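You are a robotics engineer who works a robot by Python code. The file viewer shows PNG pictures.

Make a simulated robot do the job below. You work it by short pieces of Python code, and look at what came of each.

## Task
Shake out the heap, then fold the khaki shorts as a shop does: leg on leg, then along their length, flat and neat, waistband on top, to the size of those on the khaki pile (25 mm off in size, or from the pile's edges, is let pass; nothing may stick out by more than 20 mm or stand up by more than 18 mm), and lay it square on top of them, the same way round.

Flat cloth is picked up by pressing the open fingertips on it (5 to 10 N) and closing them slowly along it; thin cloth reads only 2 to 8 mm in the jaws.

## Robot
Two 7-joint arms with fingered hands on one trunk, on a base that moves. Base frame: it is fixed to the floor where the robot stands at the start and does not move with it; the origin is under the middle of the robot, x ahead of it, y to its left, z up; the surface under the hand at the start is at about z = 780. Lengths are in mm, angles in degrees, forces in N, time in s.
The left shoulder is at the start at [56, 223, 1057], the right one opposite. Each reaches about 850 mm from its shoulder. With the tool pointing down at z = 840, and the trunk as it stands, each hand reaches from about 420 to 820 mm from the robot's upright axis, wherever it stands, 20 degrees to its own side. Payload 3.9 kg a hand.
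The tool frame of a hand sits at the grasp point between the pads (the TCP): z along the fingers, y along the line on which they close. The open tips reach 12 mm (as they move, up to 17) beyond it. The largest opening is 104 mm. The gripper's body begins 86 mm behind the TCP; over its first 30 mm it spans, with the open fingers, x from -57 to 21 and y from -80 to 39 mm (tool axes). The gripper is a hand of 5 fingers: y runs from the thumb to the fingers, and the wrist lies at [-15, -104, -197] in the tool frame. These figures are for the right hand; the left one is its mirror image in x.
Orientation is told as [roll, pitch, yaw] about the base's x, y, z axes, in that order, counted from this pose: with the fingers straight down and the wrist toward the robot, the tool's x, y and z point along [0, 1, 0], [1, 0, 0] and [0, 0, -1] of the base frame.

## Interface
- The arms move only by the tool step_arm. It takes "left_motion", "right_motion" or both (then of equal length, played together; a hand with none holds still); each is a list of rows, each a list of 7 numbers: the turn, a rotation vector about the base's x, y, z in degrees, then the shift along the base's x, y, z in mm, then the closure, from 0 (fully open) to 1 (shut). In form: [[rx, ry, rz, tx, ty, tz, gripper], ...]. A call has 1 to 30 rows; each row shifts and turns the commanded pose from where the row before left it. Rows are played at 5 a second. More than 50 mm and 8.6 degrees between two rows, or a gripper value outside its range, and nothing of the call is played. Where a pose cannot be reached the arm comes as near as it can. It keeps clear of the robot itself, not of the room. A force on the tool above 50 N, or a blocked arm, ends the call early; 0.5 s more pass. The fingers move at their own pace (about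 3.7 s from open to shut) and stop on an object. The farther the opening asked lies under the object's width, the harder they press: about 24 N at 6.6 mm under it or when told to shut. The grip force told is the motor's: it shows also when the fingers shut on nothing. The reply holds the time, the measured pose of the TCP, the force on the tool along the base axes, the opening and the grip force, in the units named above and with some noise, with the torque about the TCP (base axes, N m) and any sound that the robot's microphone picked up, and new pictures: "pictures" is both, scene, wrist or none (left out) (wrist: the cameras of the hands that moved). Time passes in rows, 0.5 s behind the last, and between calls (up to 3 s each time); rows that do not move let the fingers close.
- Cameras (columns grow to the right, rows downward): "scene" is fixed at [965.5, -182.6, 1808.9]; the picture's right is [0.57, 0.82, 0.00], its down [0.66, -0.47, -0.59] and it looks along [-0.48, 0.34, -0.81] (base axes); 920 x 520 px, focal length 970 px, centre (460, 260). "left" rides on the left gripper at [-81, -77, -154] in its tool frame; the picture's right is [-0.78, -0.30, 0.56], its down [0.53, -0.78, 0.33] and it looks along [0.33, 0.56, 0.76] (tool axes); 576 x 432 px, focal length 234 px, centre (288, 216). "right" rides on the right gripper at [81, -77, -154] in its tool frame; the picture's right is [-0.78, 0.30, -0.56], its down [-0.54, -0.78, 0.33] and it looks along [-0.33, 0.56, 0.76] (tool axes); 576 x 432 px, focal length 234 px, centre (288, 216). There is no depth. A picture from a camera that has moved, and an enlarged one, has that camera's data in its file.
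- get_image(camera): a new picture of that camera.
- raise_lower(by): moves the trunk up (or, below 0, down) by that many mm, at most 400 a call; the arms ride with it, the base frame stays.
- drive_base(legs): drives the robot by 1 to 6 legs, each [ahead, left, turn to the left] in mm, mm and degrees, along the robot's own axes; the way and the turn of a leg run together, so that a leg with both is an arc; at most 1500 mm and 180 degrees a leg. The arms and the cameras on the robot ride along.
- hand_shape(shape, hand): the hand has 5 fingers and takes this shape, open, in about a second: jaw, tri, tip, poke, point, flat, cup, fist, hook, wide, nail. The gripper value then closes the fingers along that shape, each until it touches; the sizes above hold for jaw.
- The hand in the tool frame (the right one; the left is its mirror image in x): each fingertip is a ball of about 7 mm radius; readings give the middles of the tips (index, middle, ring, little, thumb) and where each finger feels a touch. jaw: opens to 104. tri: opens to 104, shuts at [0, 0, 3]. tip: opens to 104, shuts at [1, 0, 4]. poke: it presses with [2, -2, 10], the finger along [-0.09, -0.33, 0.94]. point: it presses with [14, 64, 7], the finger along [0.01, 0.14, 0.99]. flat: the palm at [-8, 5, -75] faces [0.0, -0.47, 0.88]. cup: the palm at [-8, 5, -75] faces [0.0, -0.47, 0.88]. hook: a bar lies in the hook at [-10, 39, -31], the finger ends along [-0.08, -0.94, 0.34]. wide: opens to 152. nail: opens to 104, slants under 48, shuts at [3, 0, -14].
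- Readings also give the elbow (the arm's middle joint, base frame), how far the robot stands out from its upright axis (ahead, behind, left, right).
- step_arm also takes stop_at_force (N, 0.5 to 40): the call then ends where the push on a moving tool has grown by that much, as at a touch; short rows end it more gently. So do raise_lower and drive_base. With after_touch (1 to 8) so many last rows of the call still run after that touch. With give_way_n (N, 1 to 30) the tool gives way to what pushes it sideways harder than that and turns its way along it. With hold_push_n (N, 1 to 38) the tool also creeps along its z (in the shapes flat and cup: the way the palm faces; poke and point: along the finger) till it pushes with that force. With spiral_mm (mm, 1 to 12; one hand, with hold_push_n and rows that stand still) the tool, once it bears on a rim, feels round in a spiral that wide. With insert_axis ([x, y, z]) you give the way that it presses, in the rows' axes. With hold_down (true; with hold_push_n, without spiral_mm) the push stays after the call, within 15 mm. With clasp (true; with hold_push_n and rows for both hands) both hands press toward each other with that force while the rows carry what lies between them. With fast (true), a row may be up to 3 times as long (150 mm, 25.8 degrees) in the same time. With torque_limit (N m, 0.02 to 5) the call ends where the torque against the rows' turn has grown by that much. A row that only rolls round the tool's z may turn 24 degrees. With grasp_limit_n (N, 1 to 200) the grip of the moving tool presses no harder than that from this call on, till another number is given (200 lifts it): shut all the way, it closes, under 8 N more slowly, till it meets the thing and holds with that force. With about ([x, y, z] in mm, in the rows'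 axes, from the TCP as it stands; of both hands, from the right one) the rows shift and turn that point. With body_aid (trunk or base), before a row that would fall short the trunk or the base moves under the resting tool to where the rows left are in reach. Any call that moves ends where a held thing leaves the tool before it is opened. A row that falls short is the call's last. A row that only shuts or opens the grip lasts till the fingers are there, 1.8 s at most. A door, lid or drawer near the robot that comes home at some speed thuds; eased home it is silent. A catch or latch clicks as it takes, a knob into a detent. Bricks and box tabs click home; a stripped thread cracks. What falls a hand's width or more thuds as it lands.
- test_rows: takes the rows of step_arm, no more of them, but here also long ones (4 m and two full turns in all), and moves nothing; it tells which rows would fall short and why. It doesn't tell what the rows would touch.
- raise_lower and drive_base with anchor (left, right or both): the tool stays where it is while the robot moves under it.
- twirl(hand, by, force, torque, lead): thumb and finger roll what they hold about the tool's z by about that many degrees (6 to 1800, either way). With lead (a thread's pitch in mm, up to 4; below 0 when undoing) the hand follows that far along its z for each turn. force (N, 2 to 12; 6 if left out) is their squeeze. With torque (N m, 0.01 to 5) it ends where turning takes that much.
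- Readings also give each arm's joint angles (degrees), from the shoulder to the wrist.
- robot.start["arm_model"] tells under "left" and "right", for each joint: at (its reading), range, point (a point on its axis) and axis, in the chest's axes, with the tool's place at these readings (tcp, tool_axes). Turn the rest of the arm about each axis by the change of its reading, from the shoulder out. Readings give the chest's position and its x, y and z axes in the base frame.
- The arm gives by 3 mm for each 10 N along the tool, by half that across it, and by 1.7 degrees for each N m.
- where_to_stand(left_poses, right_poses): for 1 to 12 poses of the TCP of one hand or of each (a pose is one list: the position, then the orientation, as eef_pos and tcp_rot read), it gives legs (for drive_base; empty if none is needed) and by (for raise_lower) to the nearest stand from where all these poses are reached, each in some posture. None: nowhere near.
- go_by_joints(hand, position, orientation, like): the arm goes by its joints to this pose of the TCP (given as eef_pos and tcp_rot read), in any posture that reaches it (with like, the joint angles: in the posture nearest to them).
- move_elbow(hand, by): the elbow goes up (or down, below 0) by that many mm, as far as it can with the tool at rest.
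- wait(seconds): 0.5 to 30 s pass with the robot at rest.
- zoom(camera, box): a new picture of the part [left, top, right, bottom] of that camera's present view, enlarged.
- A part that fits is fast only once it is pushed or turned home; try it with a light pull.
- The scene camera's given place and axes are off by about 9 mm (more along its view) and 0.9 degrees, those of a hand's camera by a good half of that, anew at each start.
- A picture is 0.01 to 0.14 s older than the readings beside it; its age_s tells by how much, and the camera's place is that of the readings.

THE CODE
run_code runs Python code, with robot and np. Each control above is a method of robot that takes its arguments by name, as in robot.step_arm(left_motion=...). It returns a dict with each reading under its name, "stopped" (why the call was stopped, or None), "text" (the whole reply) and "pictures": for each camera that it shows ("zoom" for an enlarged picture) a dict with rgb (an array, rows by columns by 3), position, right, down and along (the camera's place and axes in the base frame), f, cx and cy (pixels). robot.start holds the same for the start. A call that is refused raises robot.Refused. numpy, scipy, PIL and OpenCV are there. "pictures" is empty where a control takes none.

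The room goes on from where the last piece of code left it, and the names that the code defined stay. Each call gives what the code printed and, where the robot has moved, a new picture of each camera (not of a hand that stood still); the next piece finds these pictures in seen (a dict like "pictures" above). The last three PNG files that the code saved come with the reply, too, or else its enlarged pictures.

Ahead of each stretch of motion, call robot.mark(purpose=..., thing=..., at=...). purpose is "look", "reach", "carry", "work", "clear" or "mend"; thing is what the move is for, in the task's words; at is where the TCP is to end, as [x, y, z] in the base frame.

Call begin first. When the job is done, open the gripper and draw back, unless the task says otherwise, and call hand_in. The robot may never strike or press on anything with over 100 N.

Request:
begin()

```text
The code runs in /workdir/runs/start0.
time: 0.0
left_eef_pos: [418.3, 328.5, 1080.0]
left_tcp_rot: [-0.1, 0.2, 0.1]
left_force: [0.0, 0.0, 0.0]
left_moment: [0.0, 0.0, 0.0]
left_finger_gap: 103.6
left_grip_force: 0.0
left_shape: jaw
left_fingertips: [[-6.0, 58.7, 2.7], [10.4, 59.1, 3.8], [28.4, 59.9, 0.1], [43.3, 57.1, -18.8], [-0.1, -58.8, 1.7]]
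left_joint angles: [121.1, 73.8, -68.3, 117.9, 89.7, -98.5, 43.4]
left_elbow: [154.0, 532.0, 1105.0]
right_eef_pos: [436.5, -19.8, 1034.6]
right_tcp_rot: [0.0, 0.1, 0.0]
right_force: [0.0, 0.0, 0.0]
right_moment: [0.0, 0.0, 0.0]
right_finger_gap: 103.6
right_grip_force: 0.1
right_shape: jaw
right_fingertips: [[5.9, 57.9, 3.2], [-10.9, 59.0, 4.7], [-27.4, 59.4, 0.0], [-43.1, 57.4, -18.6], [-0.4, -59.2, 2.5]]
right_joint angles: [123.7, 23.6, -81.3, 114.2, -98.9, 97.9, -90.9]
right_elbow: [335.0, -336.0, 1188.0]
trunk travel left (down, up): [-180.0, 211.0]
robot x, y, heading: [-2.7, 2.2, -0.2]
stands out: [510.0, 420.0, 610.0, 400.0]
chest position: [17.4, 1.6, 1062.4]
chest axes: [[0.9871, -0.0002, -0.16], [0.0, 1.0, -0.0015], [0.16, 0.0014, 0.9871]]
at 0 s; pictures: scene, right, left
```

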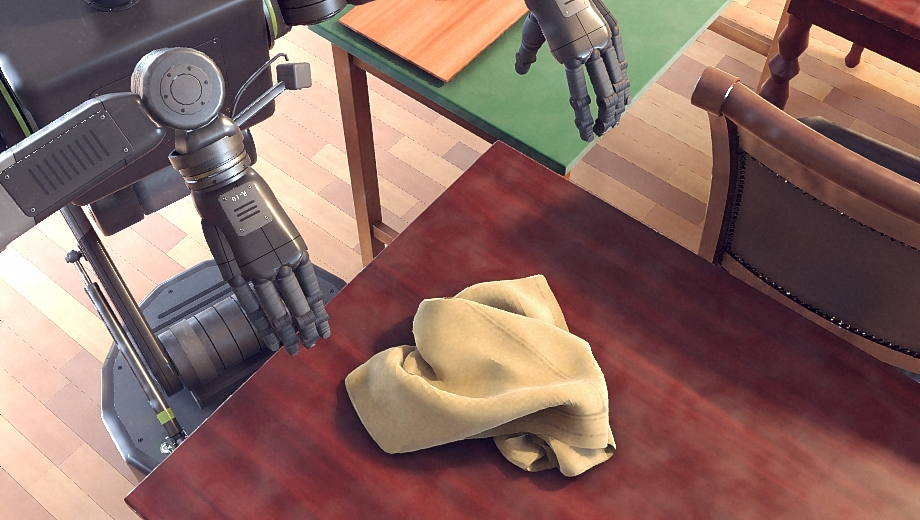

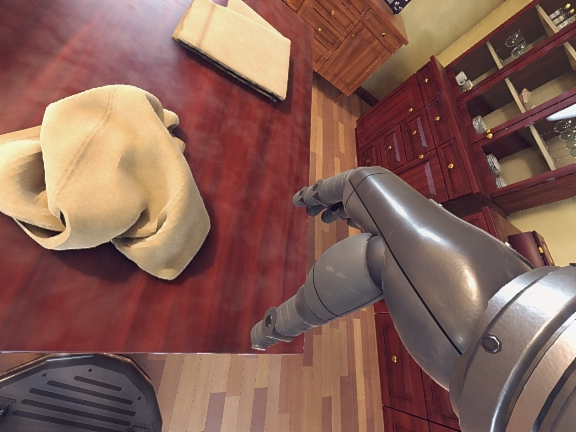

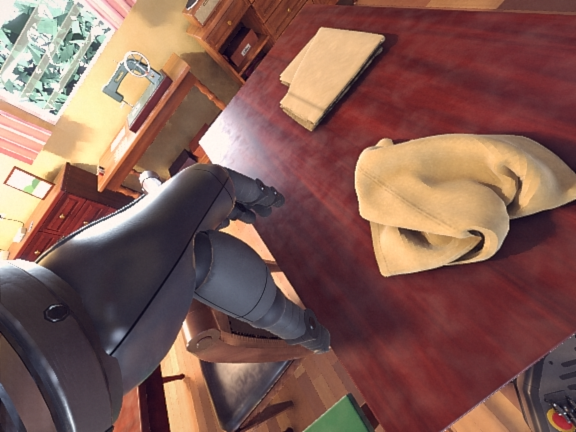

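```python
import numpy as np, json, os
print(os.getcwd(), os.listdir('.'))
for k,v in robot.start.items():
    if k not in ('pictures','text'): print(k, v)
for c,p in robot.start['pictures'].items():
    print(c, {k:(v if k!='rgb' else v.shape) for k,v in p.items()})
print([m for m in dir(robot) if not m.startswith('_')])
```

```text
/workdir/runs/start0 ['now.json', '.link', '.new', '.mark', '.shown', 'printed.txt', 'pics']
stopped None
time 0.0
left_eef_pos [418.3, 328.5, 1080.0]
left_tcp_rot [-0.1, 0.2, 0.1]
left_force [0.0, 0.0, 0.0]
left_moment [0.0, 0.0, 0.0]
left_finger_gap 103.6
left_grip_force 0.0
left_shape jaw
left_fingertips [[-6.0, 58.7, 2.7], [10.4, 59.1, 3.8], [28.4, 59.9, 0.1], [43.3, 57.1, -18.8], [-0.1, -58.8, 1.7]]
left_joint angles [121.1, 73.8, -68.3, 117.9, 89.7, -98.5, 43.4]
left_elbow [154.0, 532.0, 1105.0]
right_eef_pos [436.5, -19.8, 1034.6]
right_tcp_rot [0.0, 0.1, 0.0]
right_force [0.0, 0.0, 0.0]
right_moment [0.0, 0.0, 0.0]
right_finger_gap 103.6
right_grip_force 0.1
right_shape jaw
right_fingertips [[5.9, 57.9, 3.2], [-10.9, 59.0, 4.7], [-27.4, 59.4, 0.0], [-43.1, 57.4, -18.6], [-0.4, -59.2, 2.5]]
right_joint angles [123.7, 23.6, -81.3, 114.2, -98.9, 97.9, -90.9]
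right_elbow [335.0, -336.0, 1188.0]
trunk travel left (down, up) [-180.0, 211.0]
robot x, y, heading [-2.7, 2.2, -0.2]
stands out [510.0, 420.0, 610.0, 400.0]
chest position [17.4, 1.6, 1062.4]
chest axes [[0.9871, -0.0002, -0.16], [0.0, 1.0, -0.0015], [0.16, 0.0014, 0.9871]]
arm_model {'left': {'at': [121.12, 73.75, -68.27, 117.85, 89.74, -98.46, 43.37], 'range': [[-66.0, 170.0], [-23.0, 147.0], [-147.0, 147.0], [2.0, 144.0], [-164.0, 164.0], [-115.0, 115.0], [-172.0, 172.0]], 'point': [[38.5, 152.0, 0.7], [38.5, 221.5, 0.8], [62.0, 315.9, 15.2], [128.2, 530.8, 64.3], [175.9, 479.6, 134.1], [256.7, 339.9, 261.5], [296.4, 340.0, 223.4]], 'axis': [[0.0002, -1.0, -0.0014], [-0.518, -0.0013, 0.8554], [-0.2391, -0.9599, -0.1463], [0.7852, -0.1025, -0.6107], [-0.3933, 0.6791, -0.6197], [-0.4748, -0.7273, -0.4957], [-0.7209, -0.0018, 0.6931]], 'slides': [False, False, False, False, False, False, False], 'tcp': [391.2, 325.3, 83.3], 'tool_axes': [[-0.0017, 1.0, 0.0008], [0.9873, 0.0015, 0.1586], [0.1586, 0.0011, -0.9873]]}, 'right': {'at': [123.71, 23.59, -81.32, 114.18, -98.92, 97.88, -90.86], 'range': [[-66.0, 170.0], [-23.0, 147.0], [-147.0, 147.0], [2.0, 144.0], [-164.0, 164.0], [-115.0, 115.0], [-172.0, 172.0]], 'point': [[38.6, -155.1, 0.2], [38.6, -224.6, 0.1], [113.4, -264.0, 50.2], [293.0, -337.7, 173.8], [300.3, -241.8, 196.4], [282.0, -38.2, 218.5], [321.7, -38.1, 180.4]], 'axis': [[0.0002, -1.0, -0.0014], [0.5561, 0.0013, -0.8311], [0.7618, -0.4007, 0.509], [-0.5999, -0.1396, 0.7878], [-0.0889, 0.9902, 0.1077], [-0.6925, 0.0163, -0.7212], [0.7213, 0.0016, -0.6926]], 'slides': [False, False, False, False, False, False, False], 'tcp': [416.6, -22.8, 40.5], 'tool_axes': [[-0.0002, 1.0, 0.002], [0.9872, -0.0001, 0.1592], [0.1592, 0.0021, -0.9872]]}}
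scene {'position': array([ 965.5, -182.6, 1808.9]), 'right': array([0.5741, 0.8188, 0.    ]), 'down': array([ 0.664 , -0.4655, -0.5852]), 'along': array([-0.4792,  0.3359, -0.8109]), 'f': 970.3, 'cx': 460.0, 'cy': 260.0, 'age_s': 0.048, 'rgb': (520, 920, 3)}
right {'position': array([ 359.7,   61.4, 1188.5]), 'right': array([ 0.2966, -0.7772,  0.5549]), 'down': array([-0.7781, -0.5337, -0.3313]), 'along': array([ 0.5536, -0.3335, -0.7631]), 'f': 233.9, 'cx': 288.0, 'cy': 216.0, 'age_s': 0.056, 'rgb': (432, 576, 3)}
left {'position': array([ 341. ,  248.6, 1234.5]), 'right': array([-0.2971, -0.7761, -0.5562]), 'down': array([-0.7781,  0.5344, -0.3299]), 'along': array([ 0.5533,  0.3348, -0.7627]), 'f': 233.9, 'cx': 288.0, 'cy': 216.0, 'age_s': 0.048, 'rgb': (432, 576, 3)}
['Refused', 'start']
at 0 s; pictures: none, as the robot has not moved
```

```python
import cv2
from PIL import Image
def ray(p,u,v):
    d=np.array(p['along'])+ (u-p['cx'])/p['f']*np.array(p['right'])+(v-p['cy'])/p['f']*np.array(p['down'])
    return np.array(p['position'],float), d/np.linalg.norm(d)
def px2w(p,u,v,z=780):
    o,d=ray(p,u,v); t=(z-o[2])/d[2]; return o+t*d
def w2px(p,P):
    P=np.asarray(P,float); q=P-np.array(p['position'])
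    zz=q@np.array(p['along'])
    return np.stack([p['cx']+p['f']*(q@np.array(p['right']))/zz, p['cy']+p['f']*(q@np.array(p['down']))/zz],-1)
def tri(obs):
    A=np.zeros((3,3));b=np.zeros(3)
    for p,u,v in obs:
        o,d=ray(p,u,v);M=np.eye(3)-np.outer(d,d);A+=M;b+=M@o
    X=np.linalg.solve(A,b)
    return X,[np.round(w2px(p,X)-[u,v],1) for p,u,v in obs]
def ortho(p,z=780,x0=200,x1=1200,y0=-600,y1=600,s=1.0,grid=100):
    # picture: up = +x, left = +y
    xs=np.arange(x1,x0,-1/s); ys=np.arange(y1,y0,-1/s)
    X,Y=np.meshgrid(xs,ys,indexing='ij')
    P=np.stack([X,Y,np.full_like(X,z)],-1)
    uv=w2px(p,P).astype(np.float32)
    zz=(P-np.array(p['position']))@np.array(p['along'])
    uv[zz<=1]=-10
    im=cv2.remap(np.ascontiguousarray(p['rgb']),uv[...,0],uv[...,1],cv2.INTER_CUBIC)
    if grid:
        ov=im.copy()
        for x in range(int(np.ceil(x0/grid))*grid,int(x1),grid):
            r=int((x1-x)*s); cv2.line(ov,(0,r),(im.shape[1],r),(0,255,255),1)
        for y in range(int(np.ceil(y0/grid))*grid,int(y1),grid):
            c=int((y1-y)*s); cv2.line(ov,(c,0),(c,im.shape[0]),(0,255,255),1)
        im=cv2.addWeighted(ov,0.35,im,0.65,0)
        for x in range(int(np.ceil(x0/grid))*grid,int(x1),grid):
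            cv2.putText(im,str(x),(2,int((x1-x)*s)-2),0,0.45,(255,255,255),1)
        for y in range(int(np.ceil(y0/grid))*grid,int(y1),grid):
            cv2.putText(im,str(y),(int((y1-y)*s)+2,12),0,0.45,(255,255,255),1)
    return im
def save(im,name): Image.fromarray(im).save(name)
S0=robot.start['pictures']
save(np.hstack([ortho(S0[c],s=0.7,x1=1400,y0=-500,y1=500) for c in ('scene','left','right')]),'o.png')
z1=robot.zoom(camera='scene',box=[325,255,645,495])
z2=robot.zoom(camera='right',box=[160,0,310,112])
z3=robot.zoom(camera='left',box=[255,15,415,135])
print(z1['text'])
save(z1['pictures']['zoom']['rgb'],'z1.png')
a=z2['pictures']['zoom']['rgb'];b=z3['pictures']['zoom']['rgb']
print(a.shape,b.shape)
h=min(a.shape[0],b.shape[0])
save(np.hstack([a[:h],b[:h]]),'z2.png')
```

```text
2.17 times; it has an f, cx and cy of its own
(432, 576, 3) (432, 576, 3)
at 0 s; pictures: z1.png, z2.png
```

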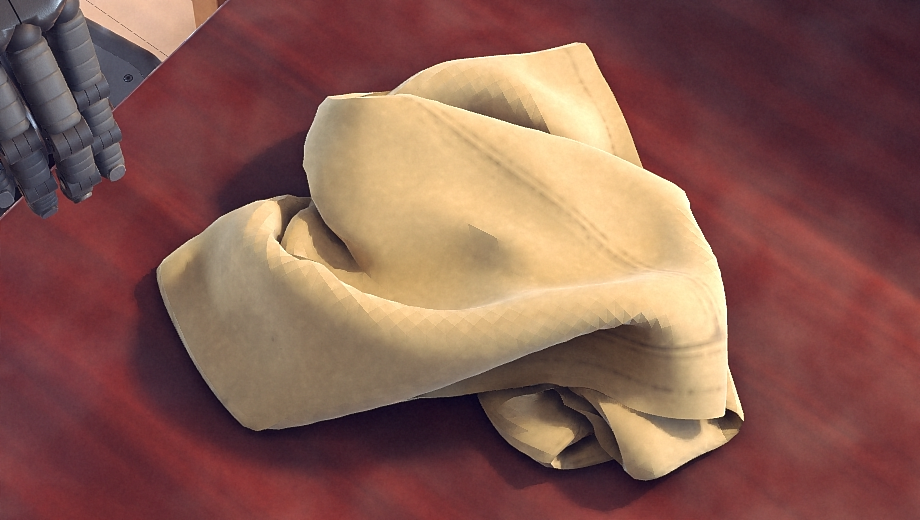

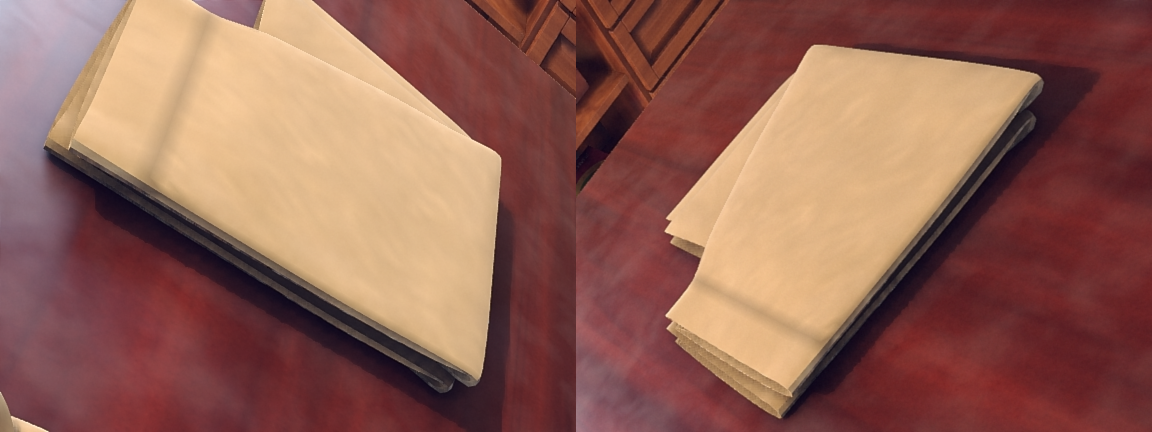

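View /workdir/runs/start0/o.png

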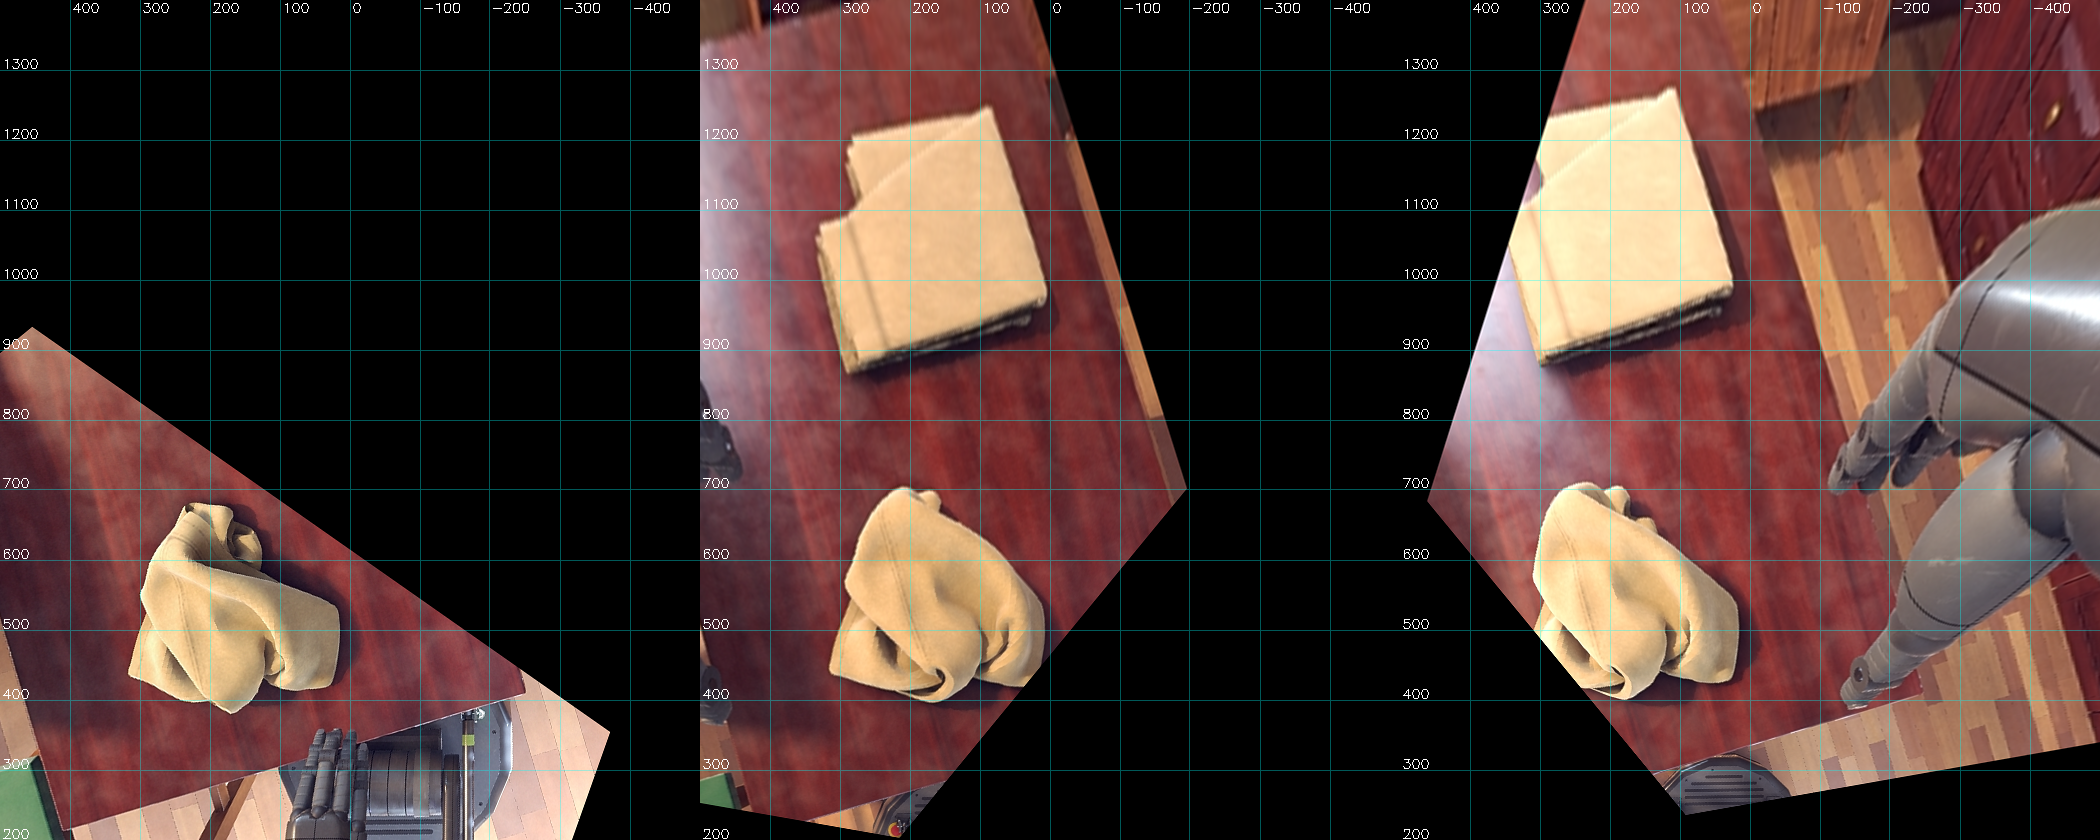

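```python
def Z(cam,box):
    return robot.zoom(camera=cam,box=list(box))['pictures']['zoom']
za=Z('scene',[470,330,650,490]); zb=Z('right',[0,70,230,290]); zc=Z('left',[345,115,576,290])
def up(im,k): return cv2.resize(im,None,fx=k,fy=k,interpolation=cv2.INTER_CUBIC)
save(up(za['rgb'],1.5),'a.png');save(up(zb['rgb'],2),'b.png');save(up(zc['rgb'],2),'c.png')
```

```text
at 0 s; pictures: a.png, b.png, c.png
```

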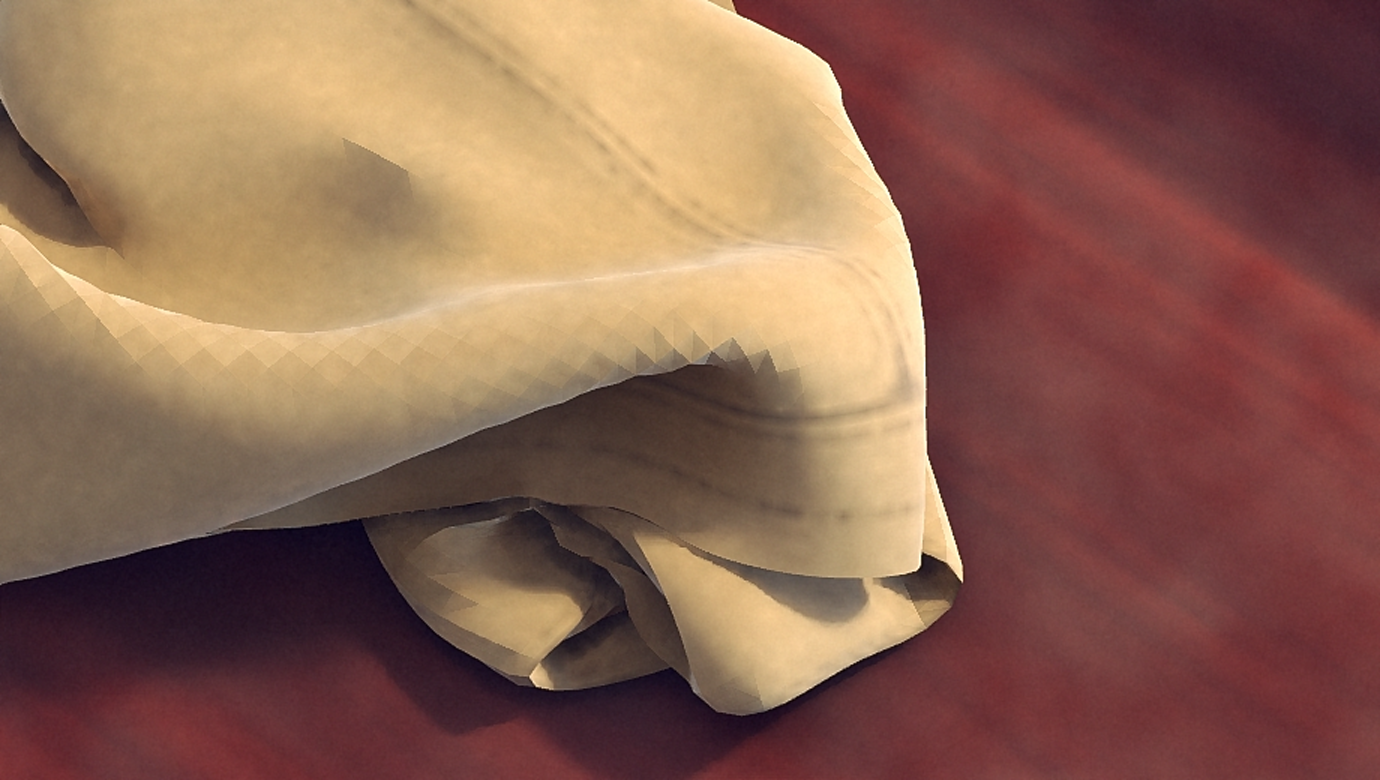

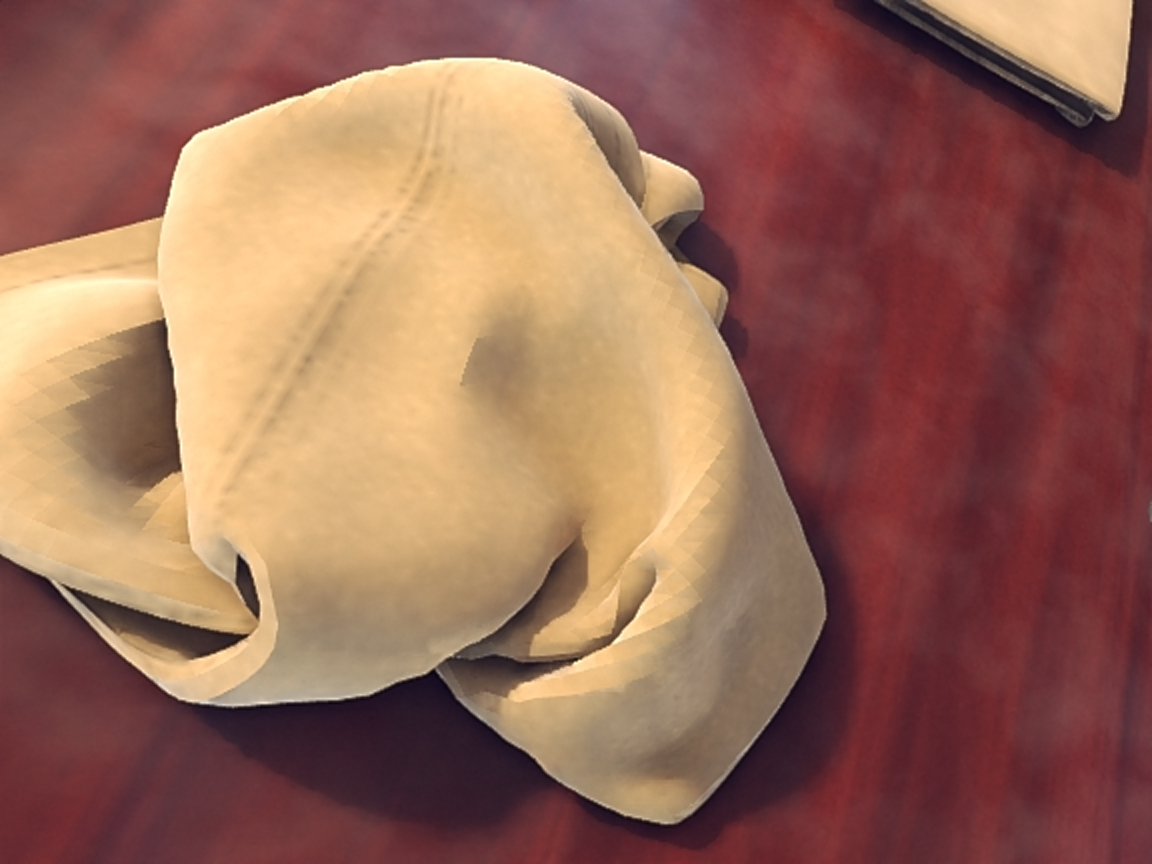

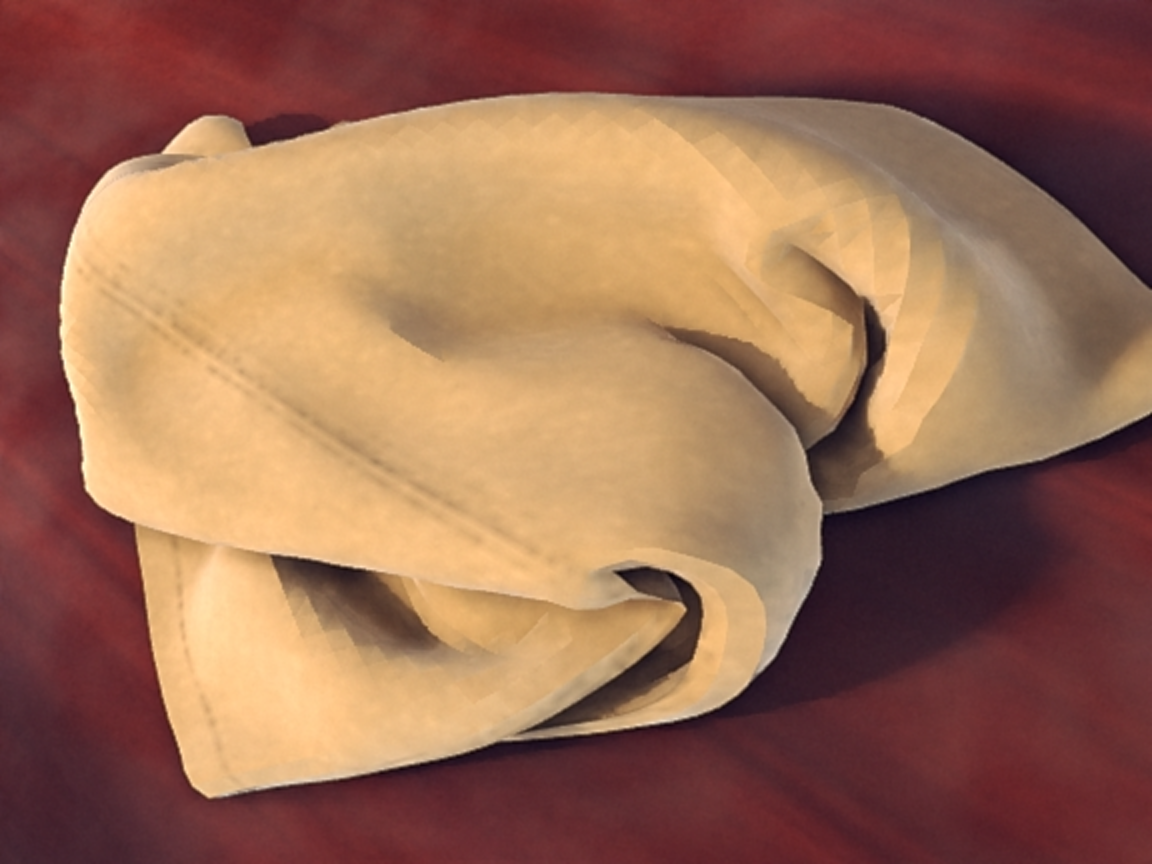

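```python
save(np.hstack([ortho(S0[c],z=0,s=0.25,x0=-800,x1=2800,y0=-2200,y1=1800,grid=400) for c in ('left','right')]),'a.png')
zr=Z('right',[165,0,305,105]); zl=Z('left',[265,20,405,135])
save(np.hstack([ortho(zz,z=800,s=2,x0=830,x1=1270,y0=-20,y1=380,grid=50) for zz in (zl,zr)]),'b.png')
save(np.hstack([up(S0['right']['rgb'],1.7),up(S0['left']['rgb'],1.7)]),'c.png')
```

```text
at 0 s; pictures: a.png, b.png, c.png
```

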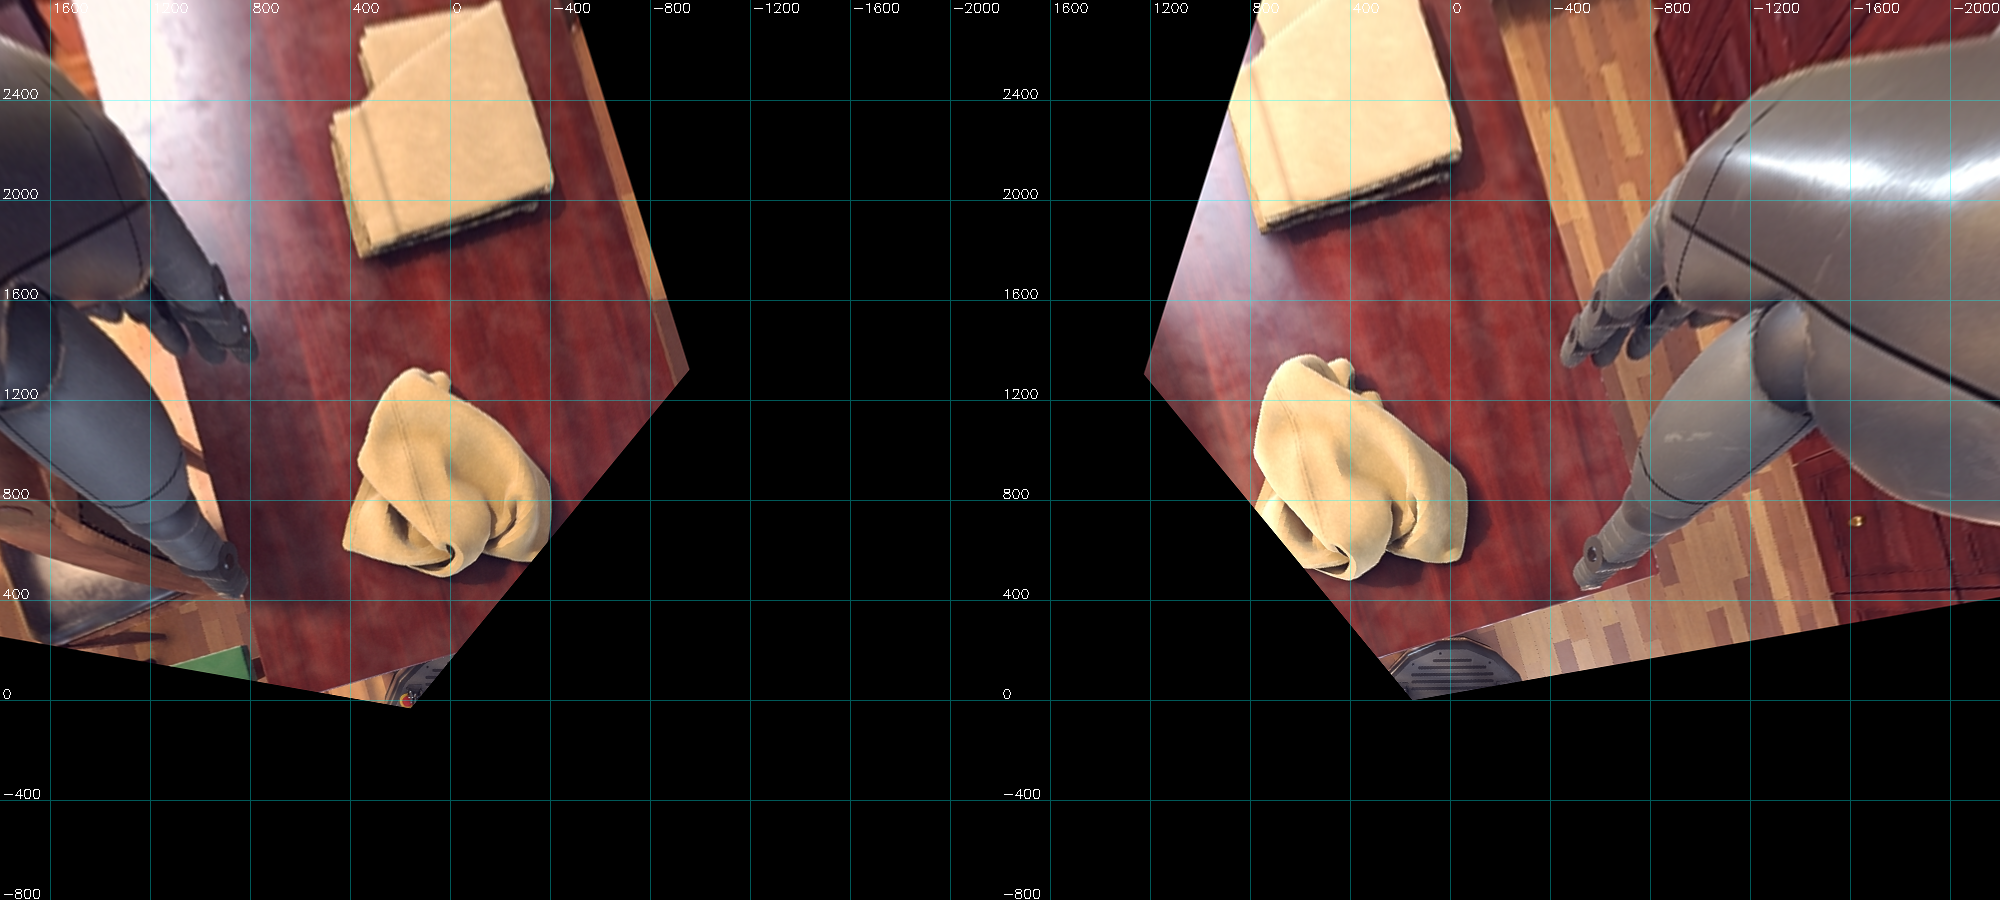

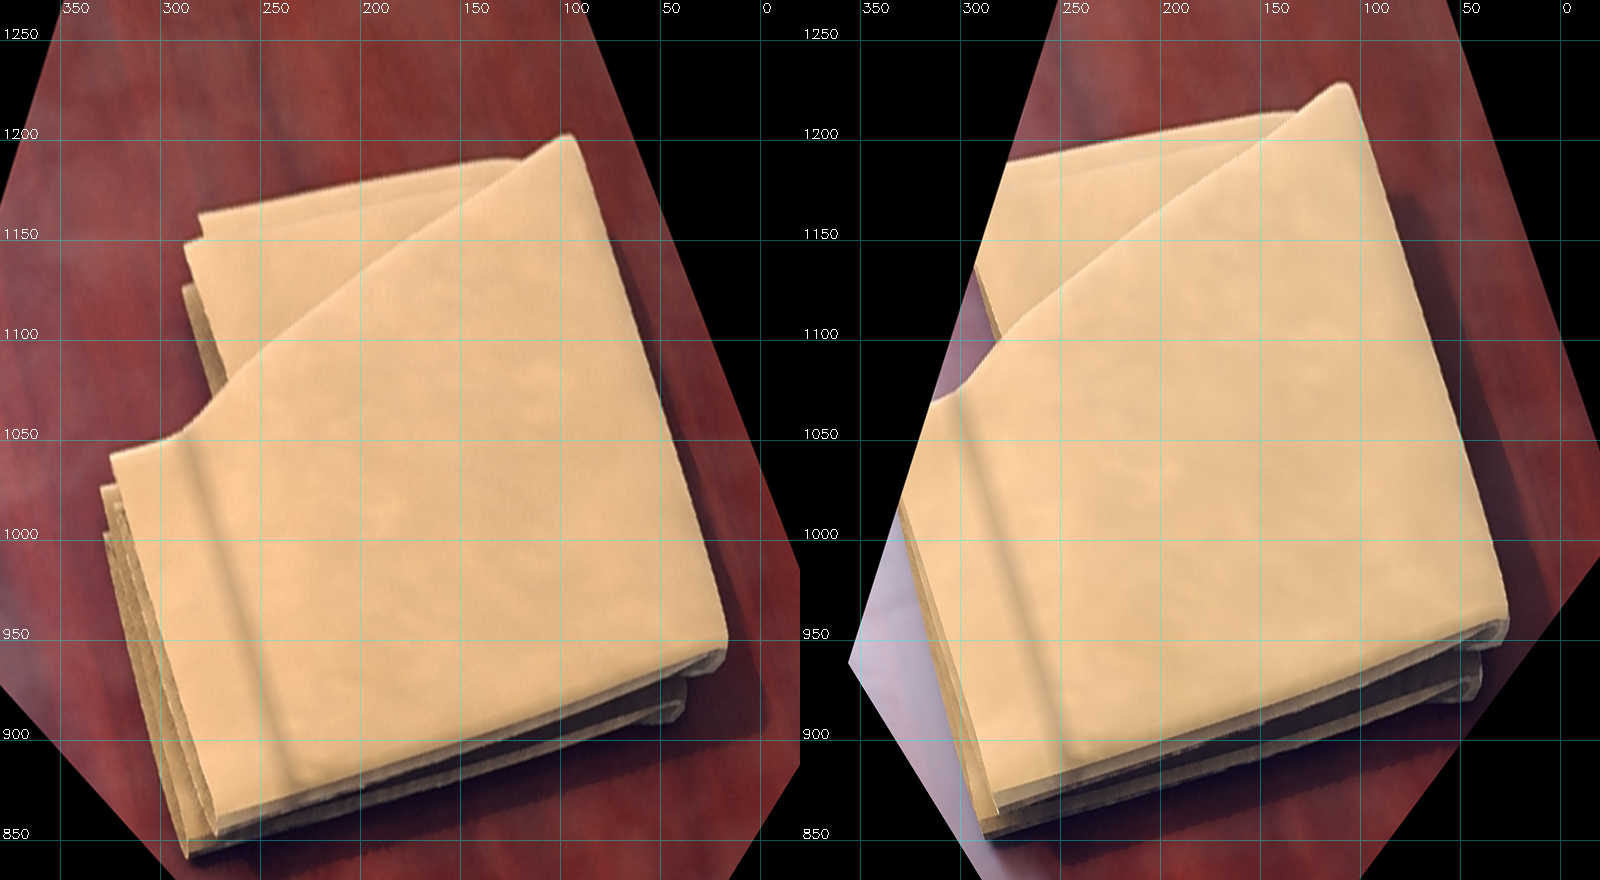

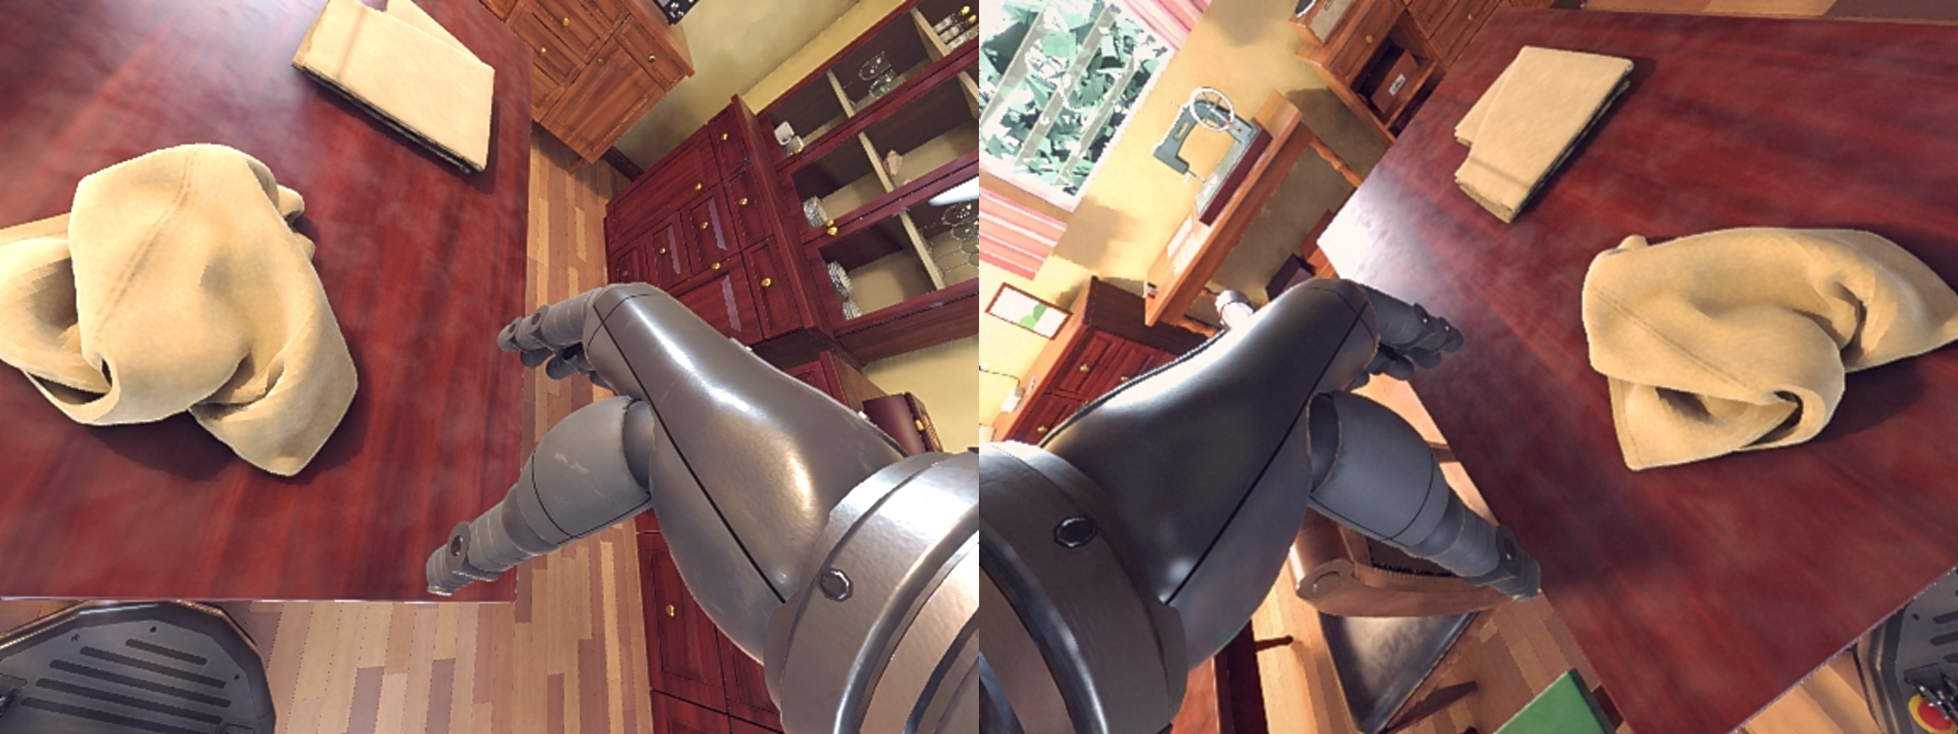

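```python
def enh(im,g=0.75):
    lab=cv2.cvtColor(im,cv2.COLOR_RGB2LAB); lab[...,0]=cv2.createCLAHE(3.0,(4,4)).apply(lab[...,0]); return cv2.cvtColor(lab,cv2.COLOR_LAB2RGB)
za=Z('scene',[478,395,631,482]); zb=Z('scene',[370,385,523,472]); zc=Z('scene',[335,325,488,412])
save(up(enh(za['rgb']),1.6),'a.png');save(up(enh(zb['rgb']),1.6),'b.png');save(up(enh(zc['rgb']),1.6),'c.png')
```

```text
at 0 s; pictures: a.png, b.png, c.png
```

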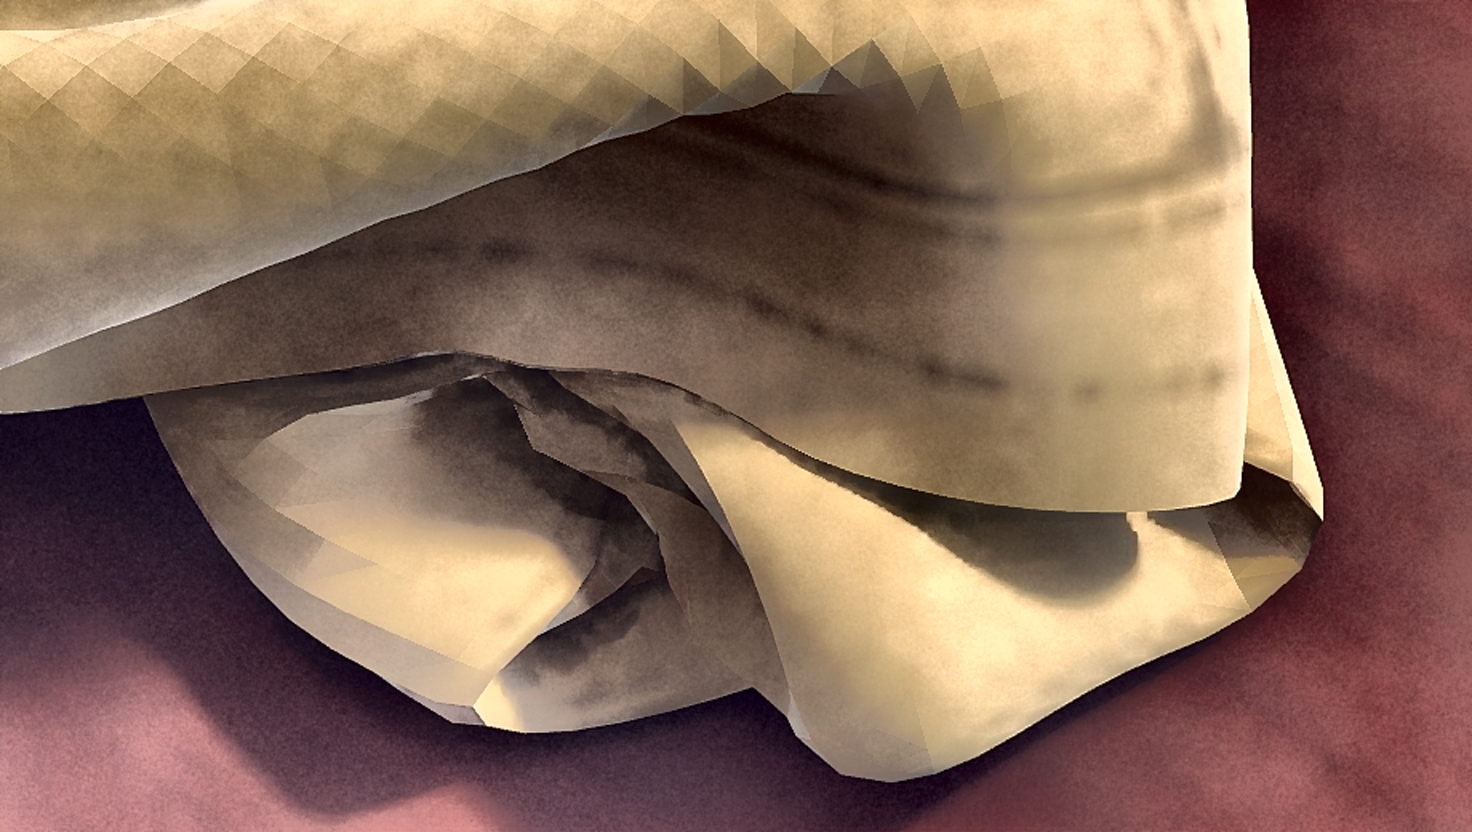

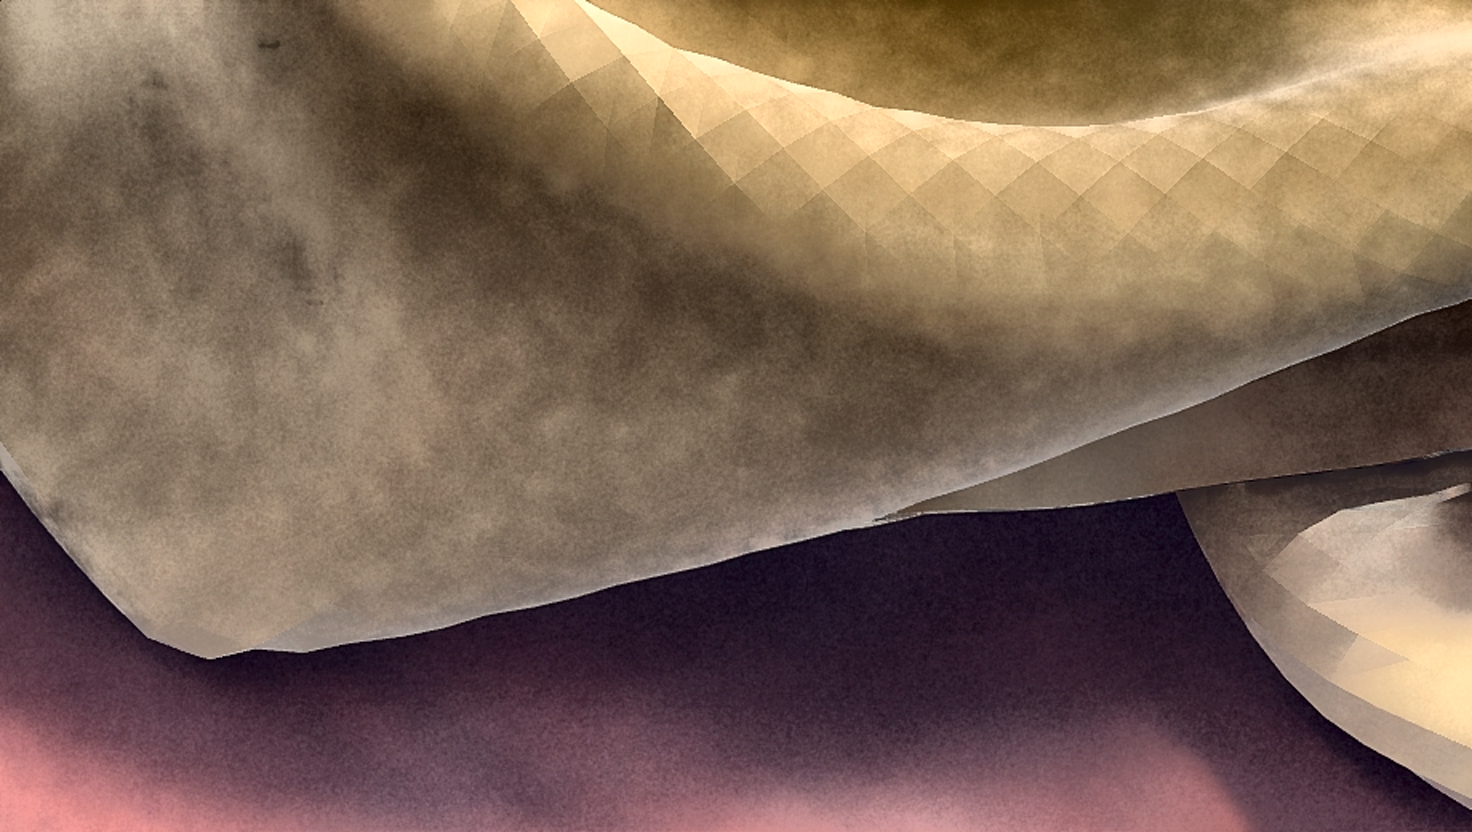

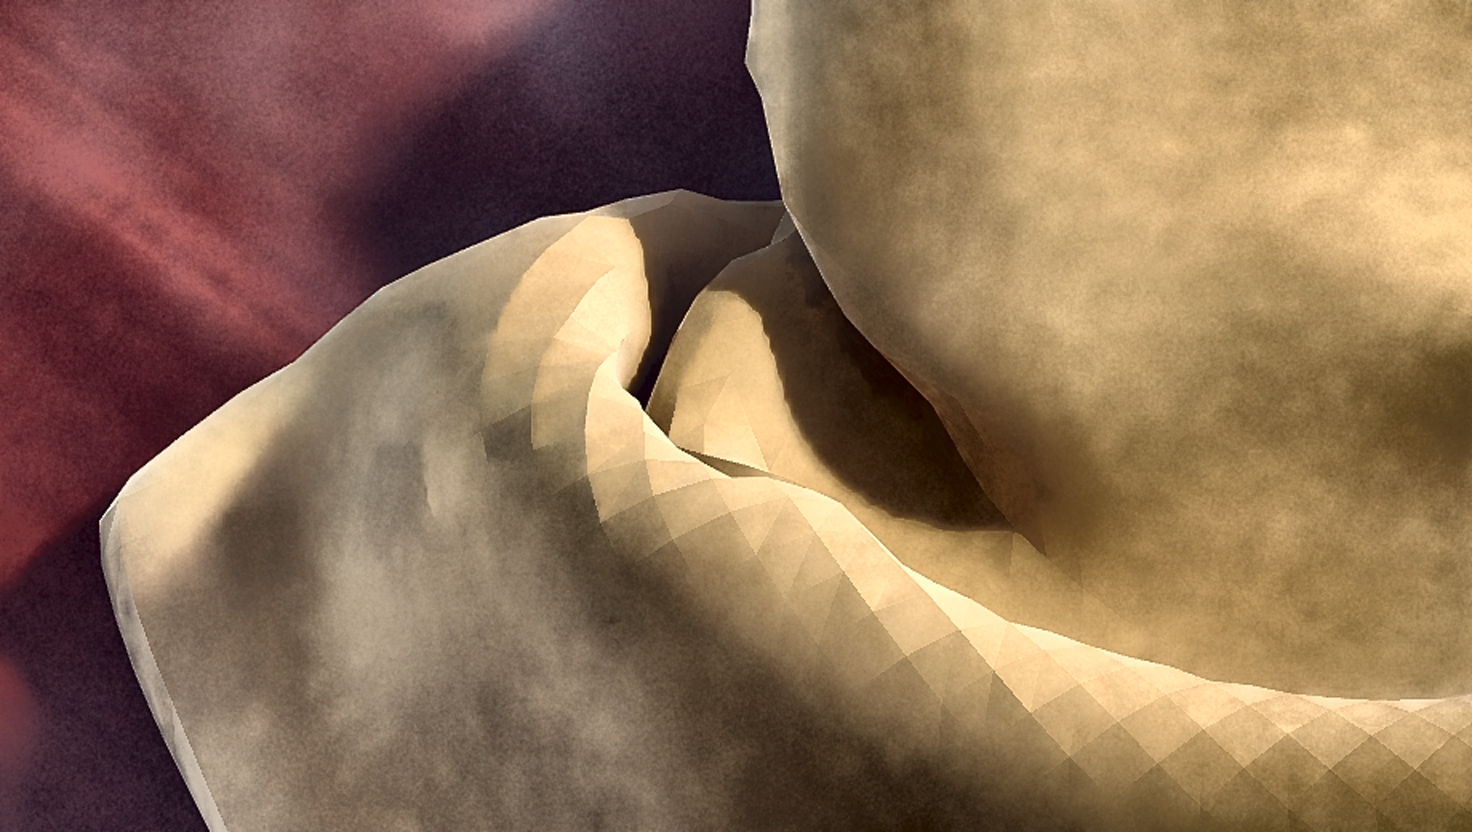

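```python
from scipy.spatial.transform import Rotation as Rot
zs=z1['pictures']['zoom']; zb=Z('right',[0,70,230,290]); zc=Z('left',[345,115,576,290])
def T(*o):
    X,r=tri(o); print(np.round(X),r); return X
T((zs,468,225),(zb,462/2,385/2),(zc,445/2,360/2))
T((zs,583,43),(zc,210/2,797/2))
T((zs,157,270),(zb,678/2,823/2))
T((zs,255,430),(zb,826/2,612/2),(zc,895/2,106/2))
T((zs,685,192),(zb,192/2,137/2),(zc,88/2,492/2))
T((zs,640,478),(zb,700/2,190/2),(zc,220/2,116/2))
print('table corners',px2w(S0['scene'],125,499),px2w(S0['scene'],499,141),px2w(S0['right'],516/1.7,601/1.7))
T((S0['scene'],125,499),(S0['right'],516/1.7,601/1.7))
import time
t=time.time()
r=robot.test_rows(right_motion=[[0,0,0,0,0,-240,0],[0,0,0,200,0,0,0],[0,0,0,200,0,0,0],[0,0,0,100,0,0,0]])
print(r, time.time()-t)
print(robot.where_to_stand(left_poses=[[900,220,792,0,0,0]],right_poses=[[900,-220,792,0,0,0]]))
```

```text
[520. 170. 829.] [array([-0.1, -2.6]), array([1.8, 4.7]), array([-5.2, -2. ])]
[438. 314. 782.] [array([-3.6,  0.9]), array([-3.1, -0.1])]
[429.  27. 790.] [array([ 0.6, -0.2]), array([0.4, 0.4])]
[535.  19. 786.] [array([-5.1, -1.9]), array([0.9, 1.6]), array([-9.4,  0.7])]
[560. 292. 803.] [array([ 1.2, -3.7]), array([2.6, 6.6]), array([-3.5, -2.8])]
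[678. 167. 802.] [array([ 3.3, -5. ]), array([2.8, 6.3]), array([-4.1, -1.6])]
table corners [ 411.90525547 -248.8063084   780.        ] [217.19439225 410.2719951  780.        ] [ 411.05074307 -248.57404736  780.        ]
[ 411. -249.  779.] [array([-0.2, -0.1]), array([-0.1, -0.1])]
{'stopped': None, 'text': 'right hand would fall short: row 3, 4 (row 3: the arm is stretched; short by 76.0 mm and 0.0 degrees; no clear posture reaches the last pose from here; it does with the base 200.0 mm ahead and 0.0 to the left and the trunk moved by -150.0; with body_aid the robot looks for a place from which the rows are in reach)\nright fingertips at the last pose, as now bent (base frame): [[993.0, -15.0, 793.0], [994.0, -32.0, 792.0], [994.0, -49.0, 796.0], [992.0, -64.0, 815.0], [876.0, -21.0, 794.0]]', 'right hand would fall short': 'row 3, 4 (row 3: the arm is stretched; short by 76.0 mm and 0.0 degrees; no clear posture reaches the last pose from here; it does with the base 200.0 mm ahead and 0.0 to the left and the trunk moved by -150.0; with body_aid the robot looks for a place from which the rows are in reach)', 'right fingertips at the last pose, as now bent (base frame)': [[993.0, -15.0, 793.0], [994.0, -32.0, 792.0], [994.0, -49.0, 796.0], [992.0, -64.0, 815.0], [876.0, -21.0, 794.0]], 'pictures': {}} 0.2867419719696045
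{'stopped': None, 'text': 'legs: [[675.0, -450.0, 0.0], [0.0, 0.0, 30.0]]\nby: 0.0', 'legs': [[675.0, -450.0, 0.0], [0.0, 0.0, 30.0]], 'by': 0.0, 'pictures': {}}
at 0 s; pictures: scene, 013_zoom.png, 014_zoom.png
```

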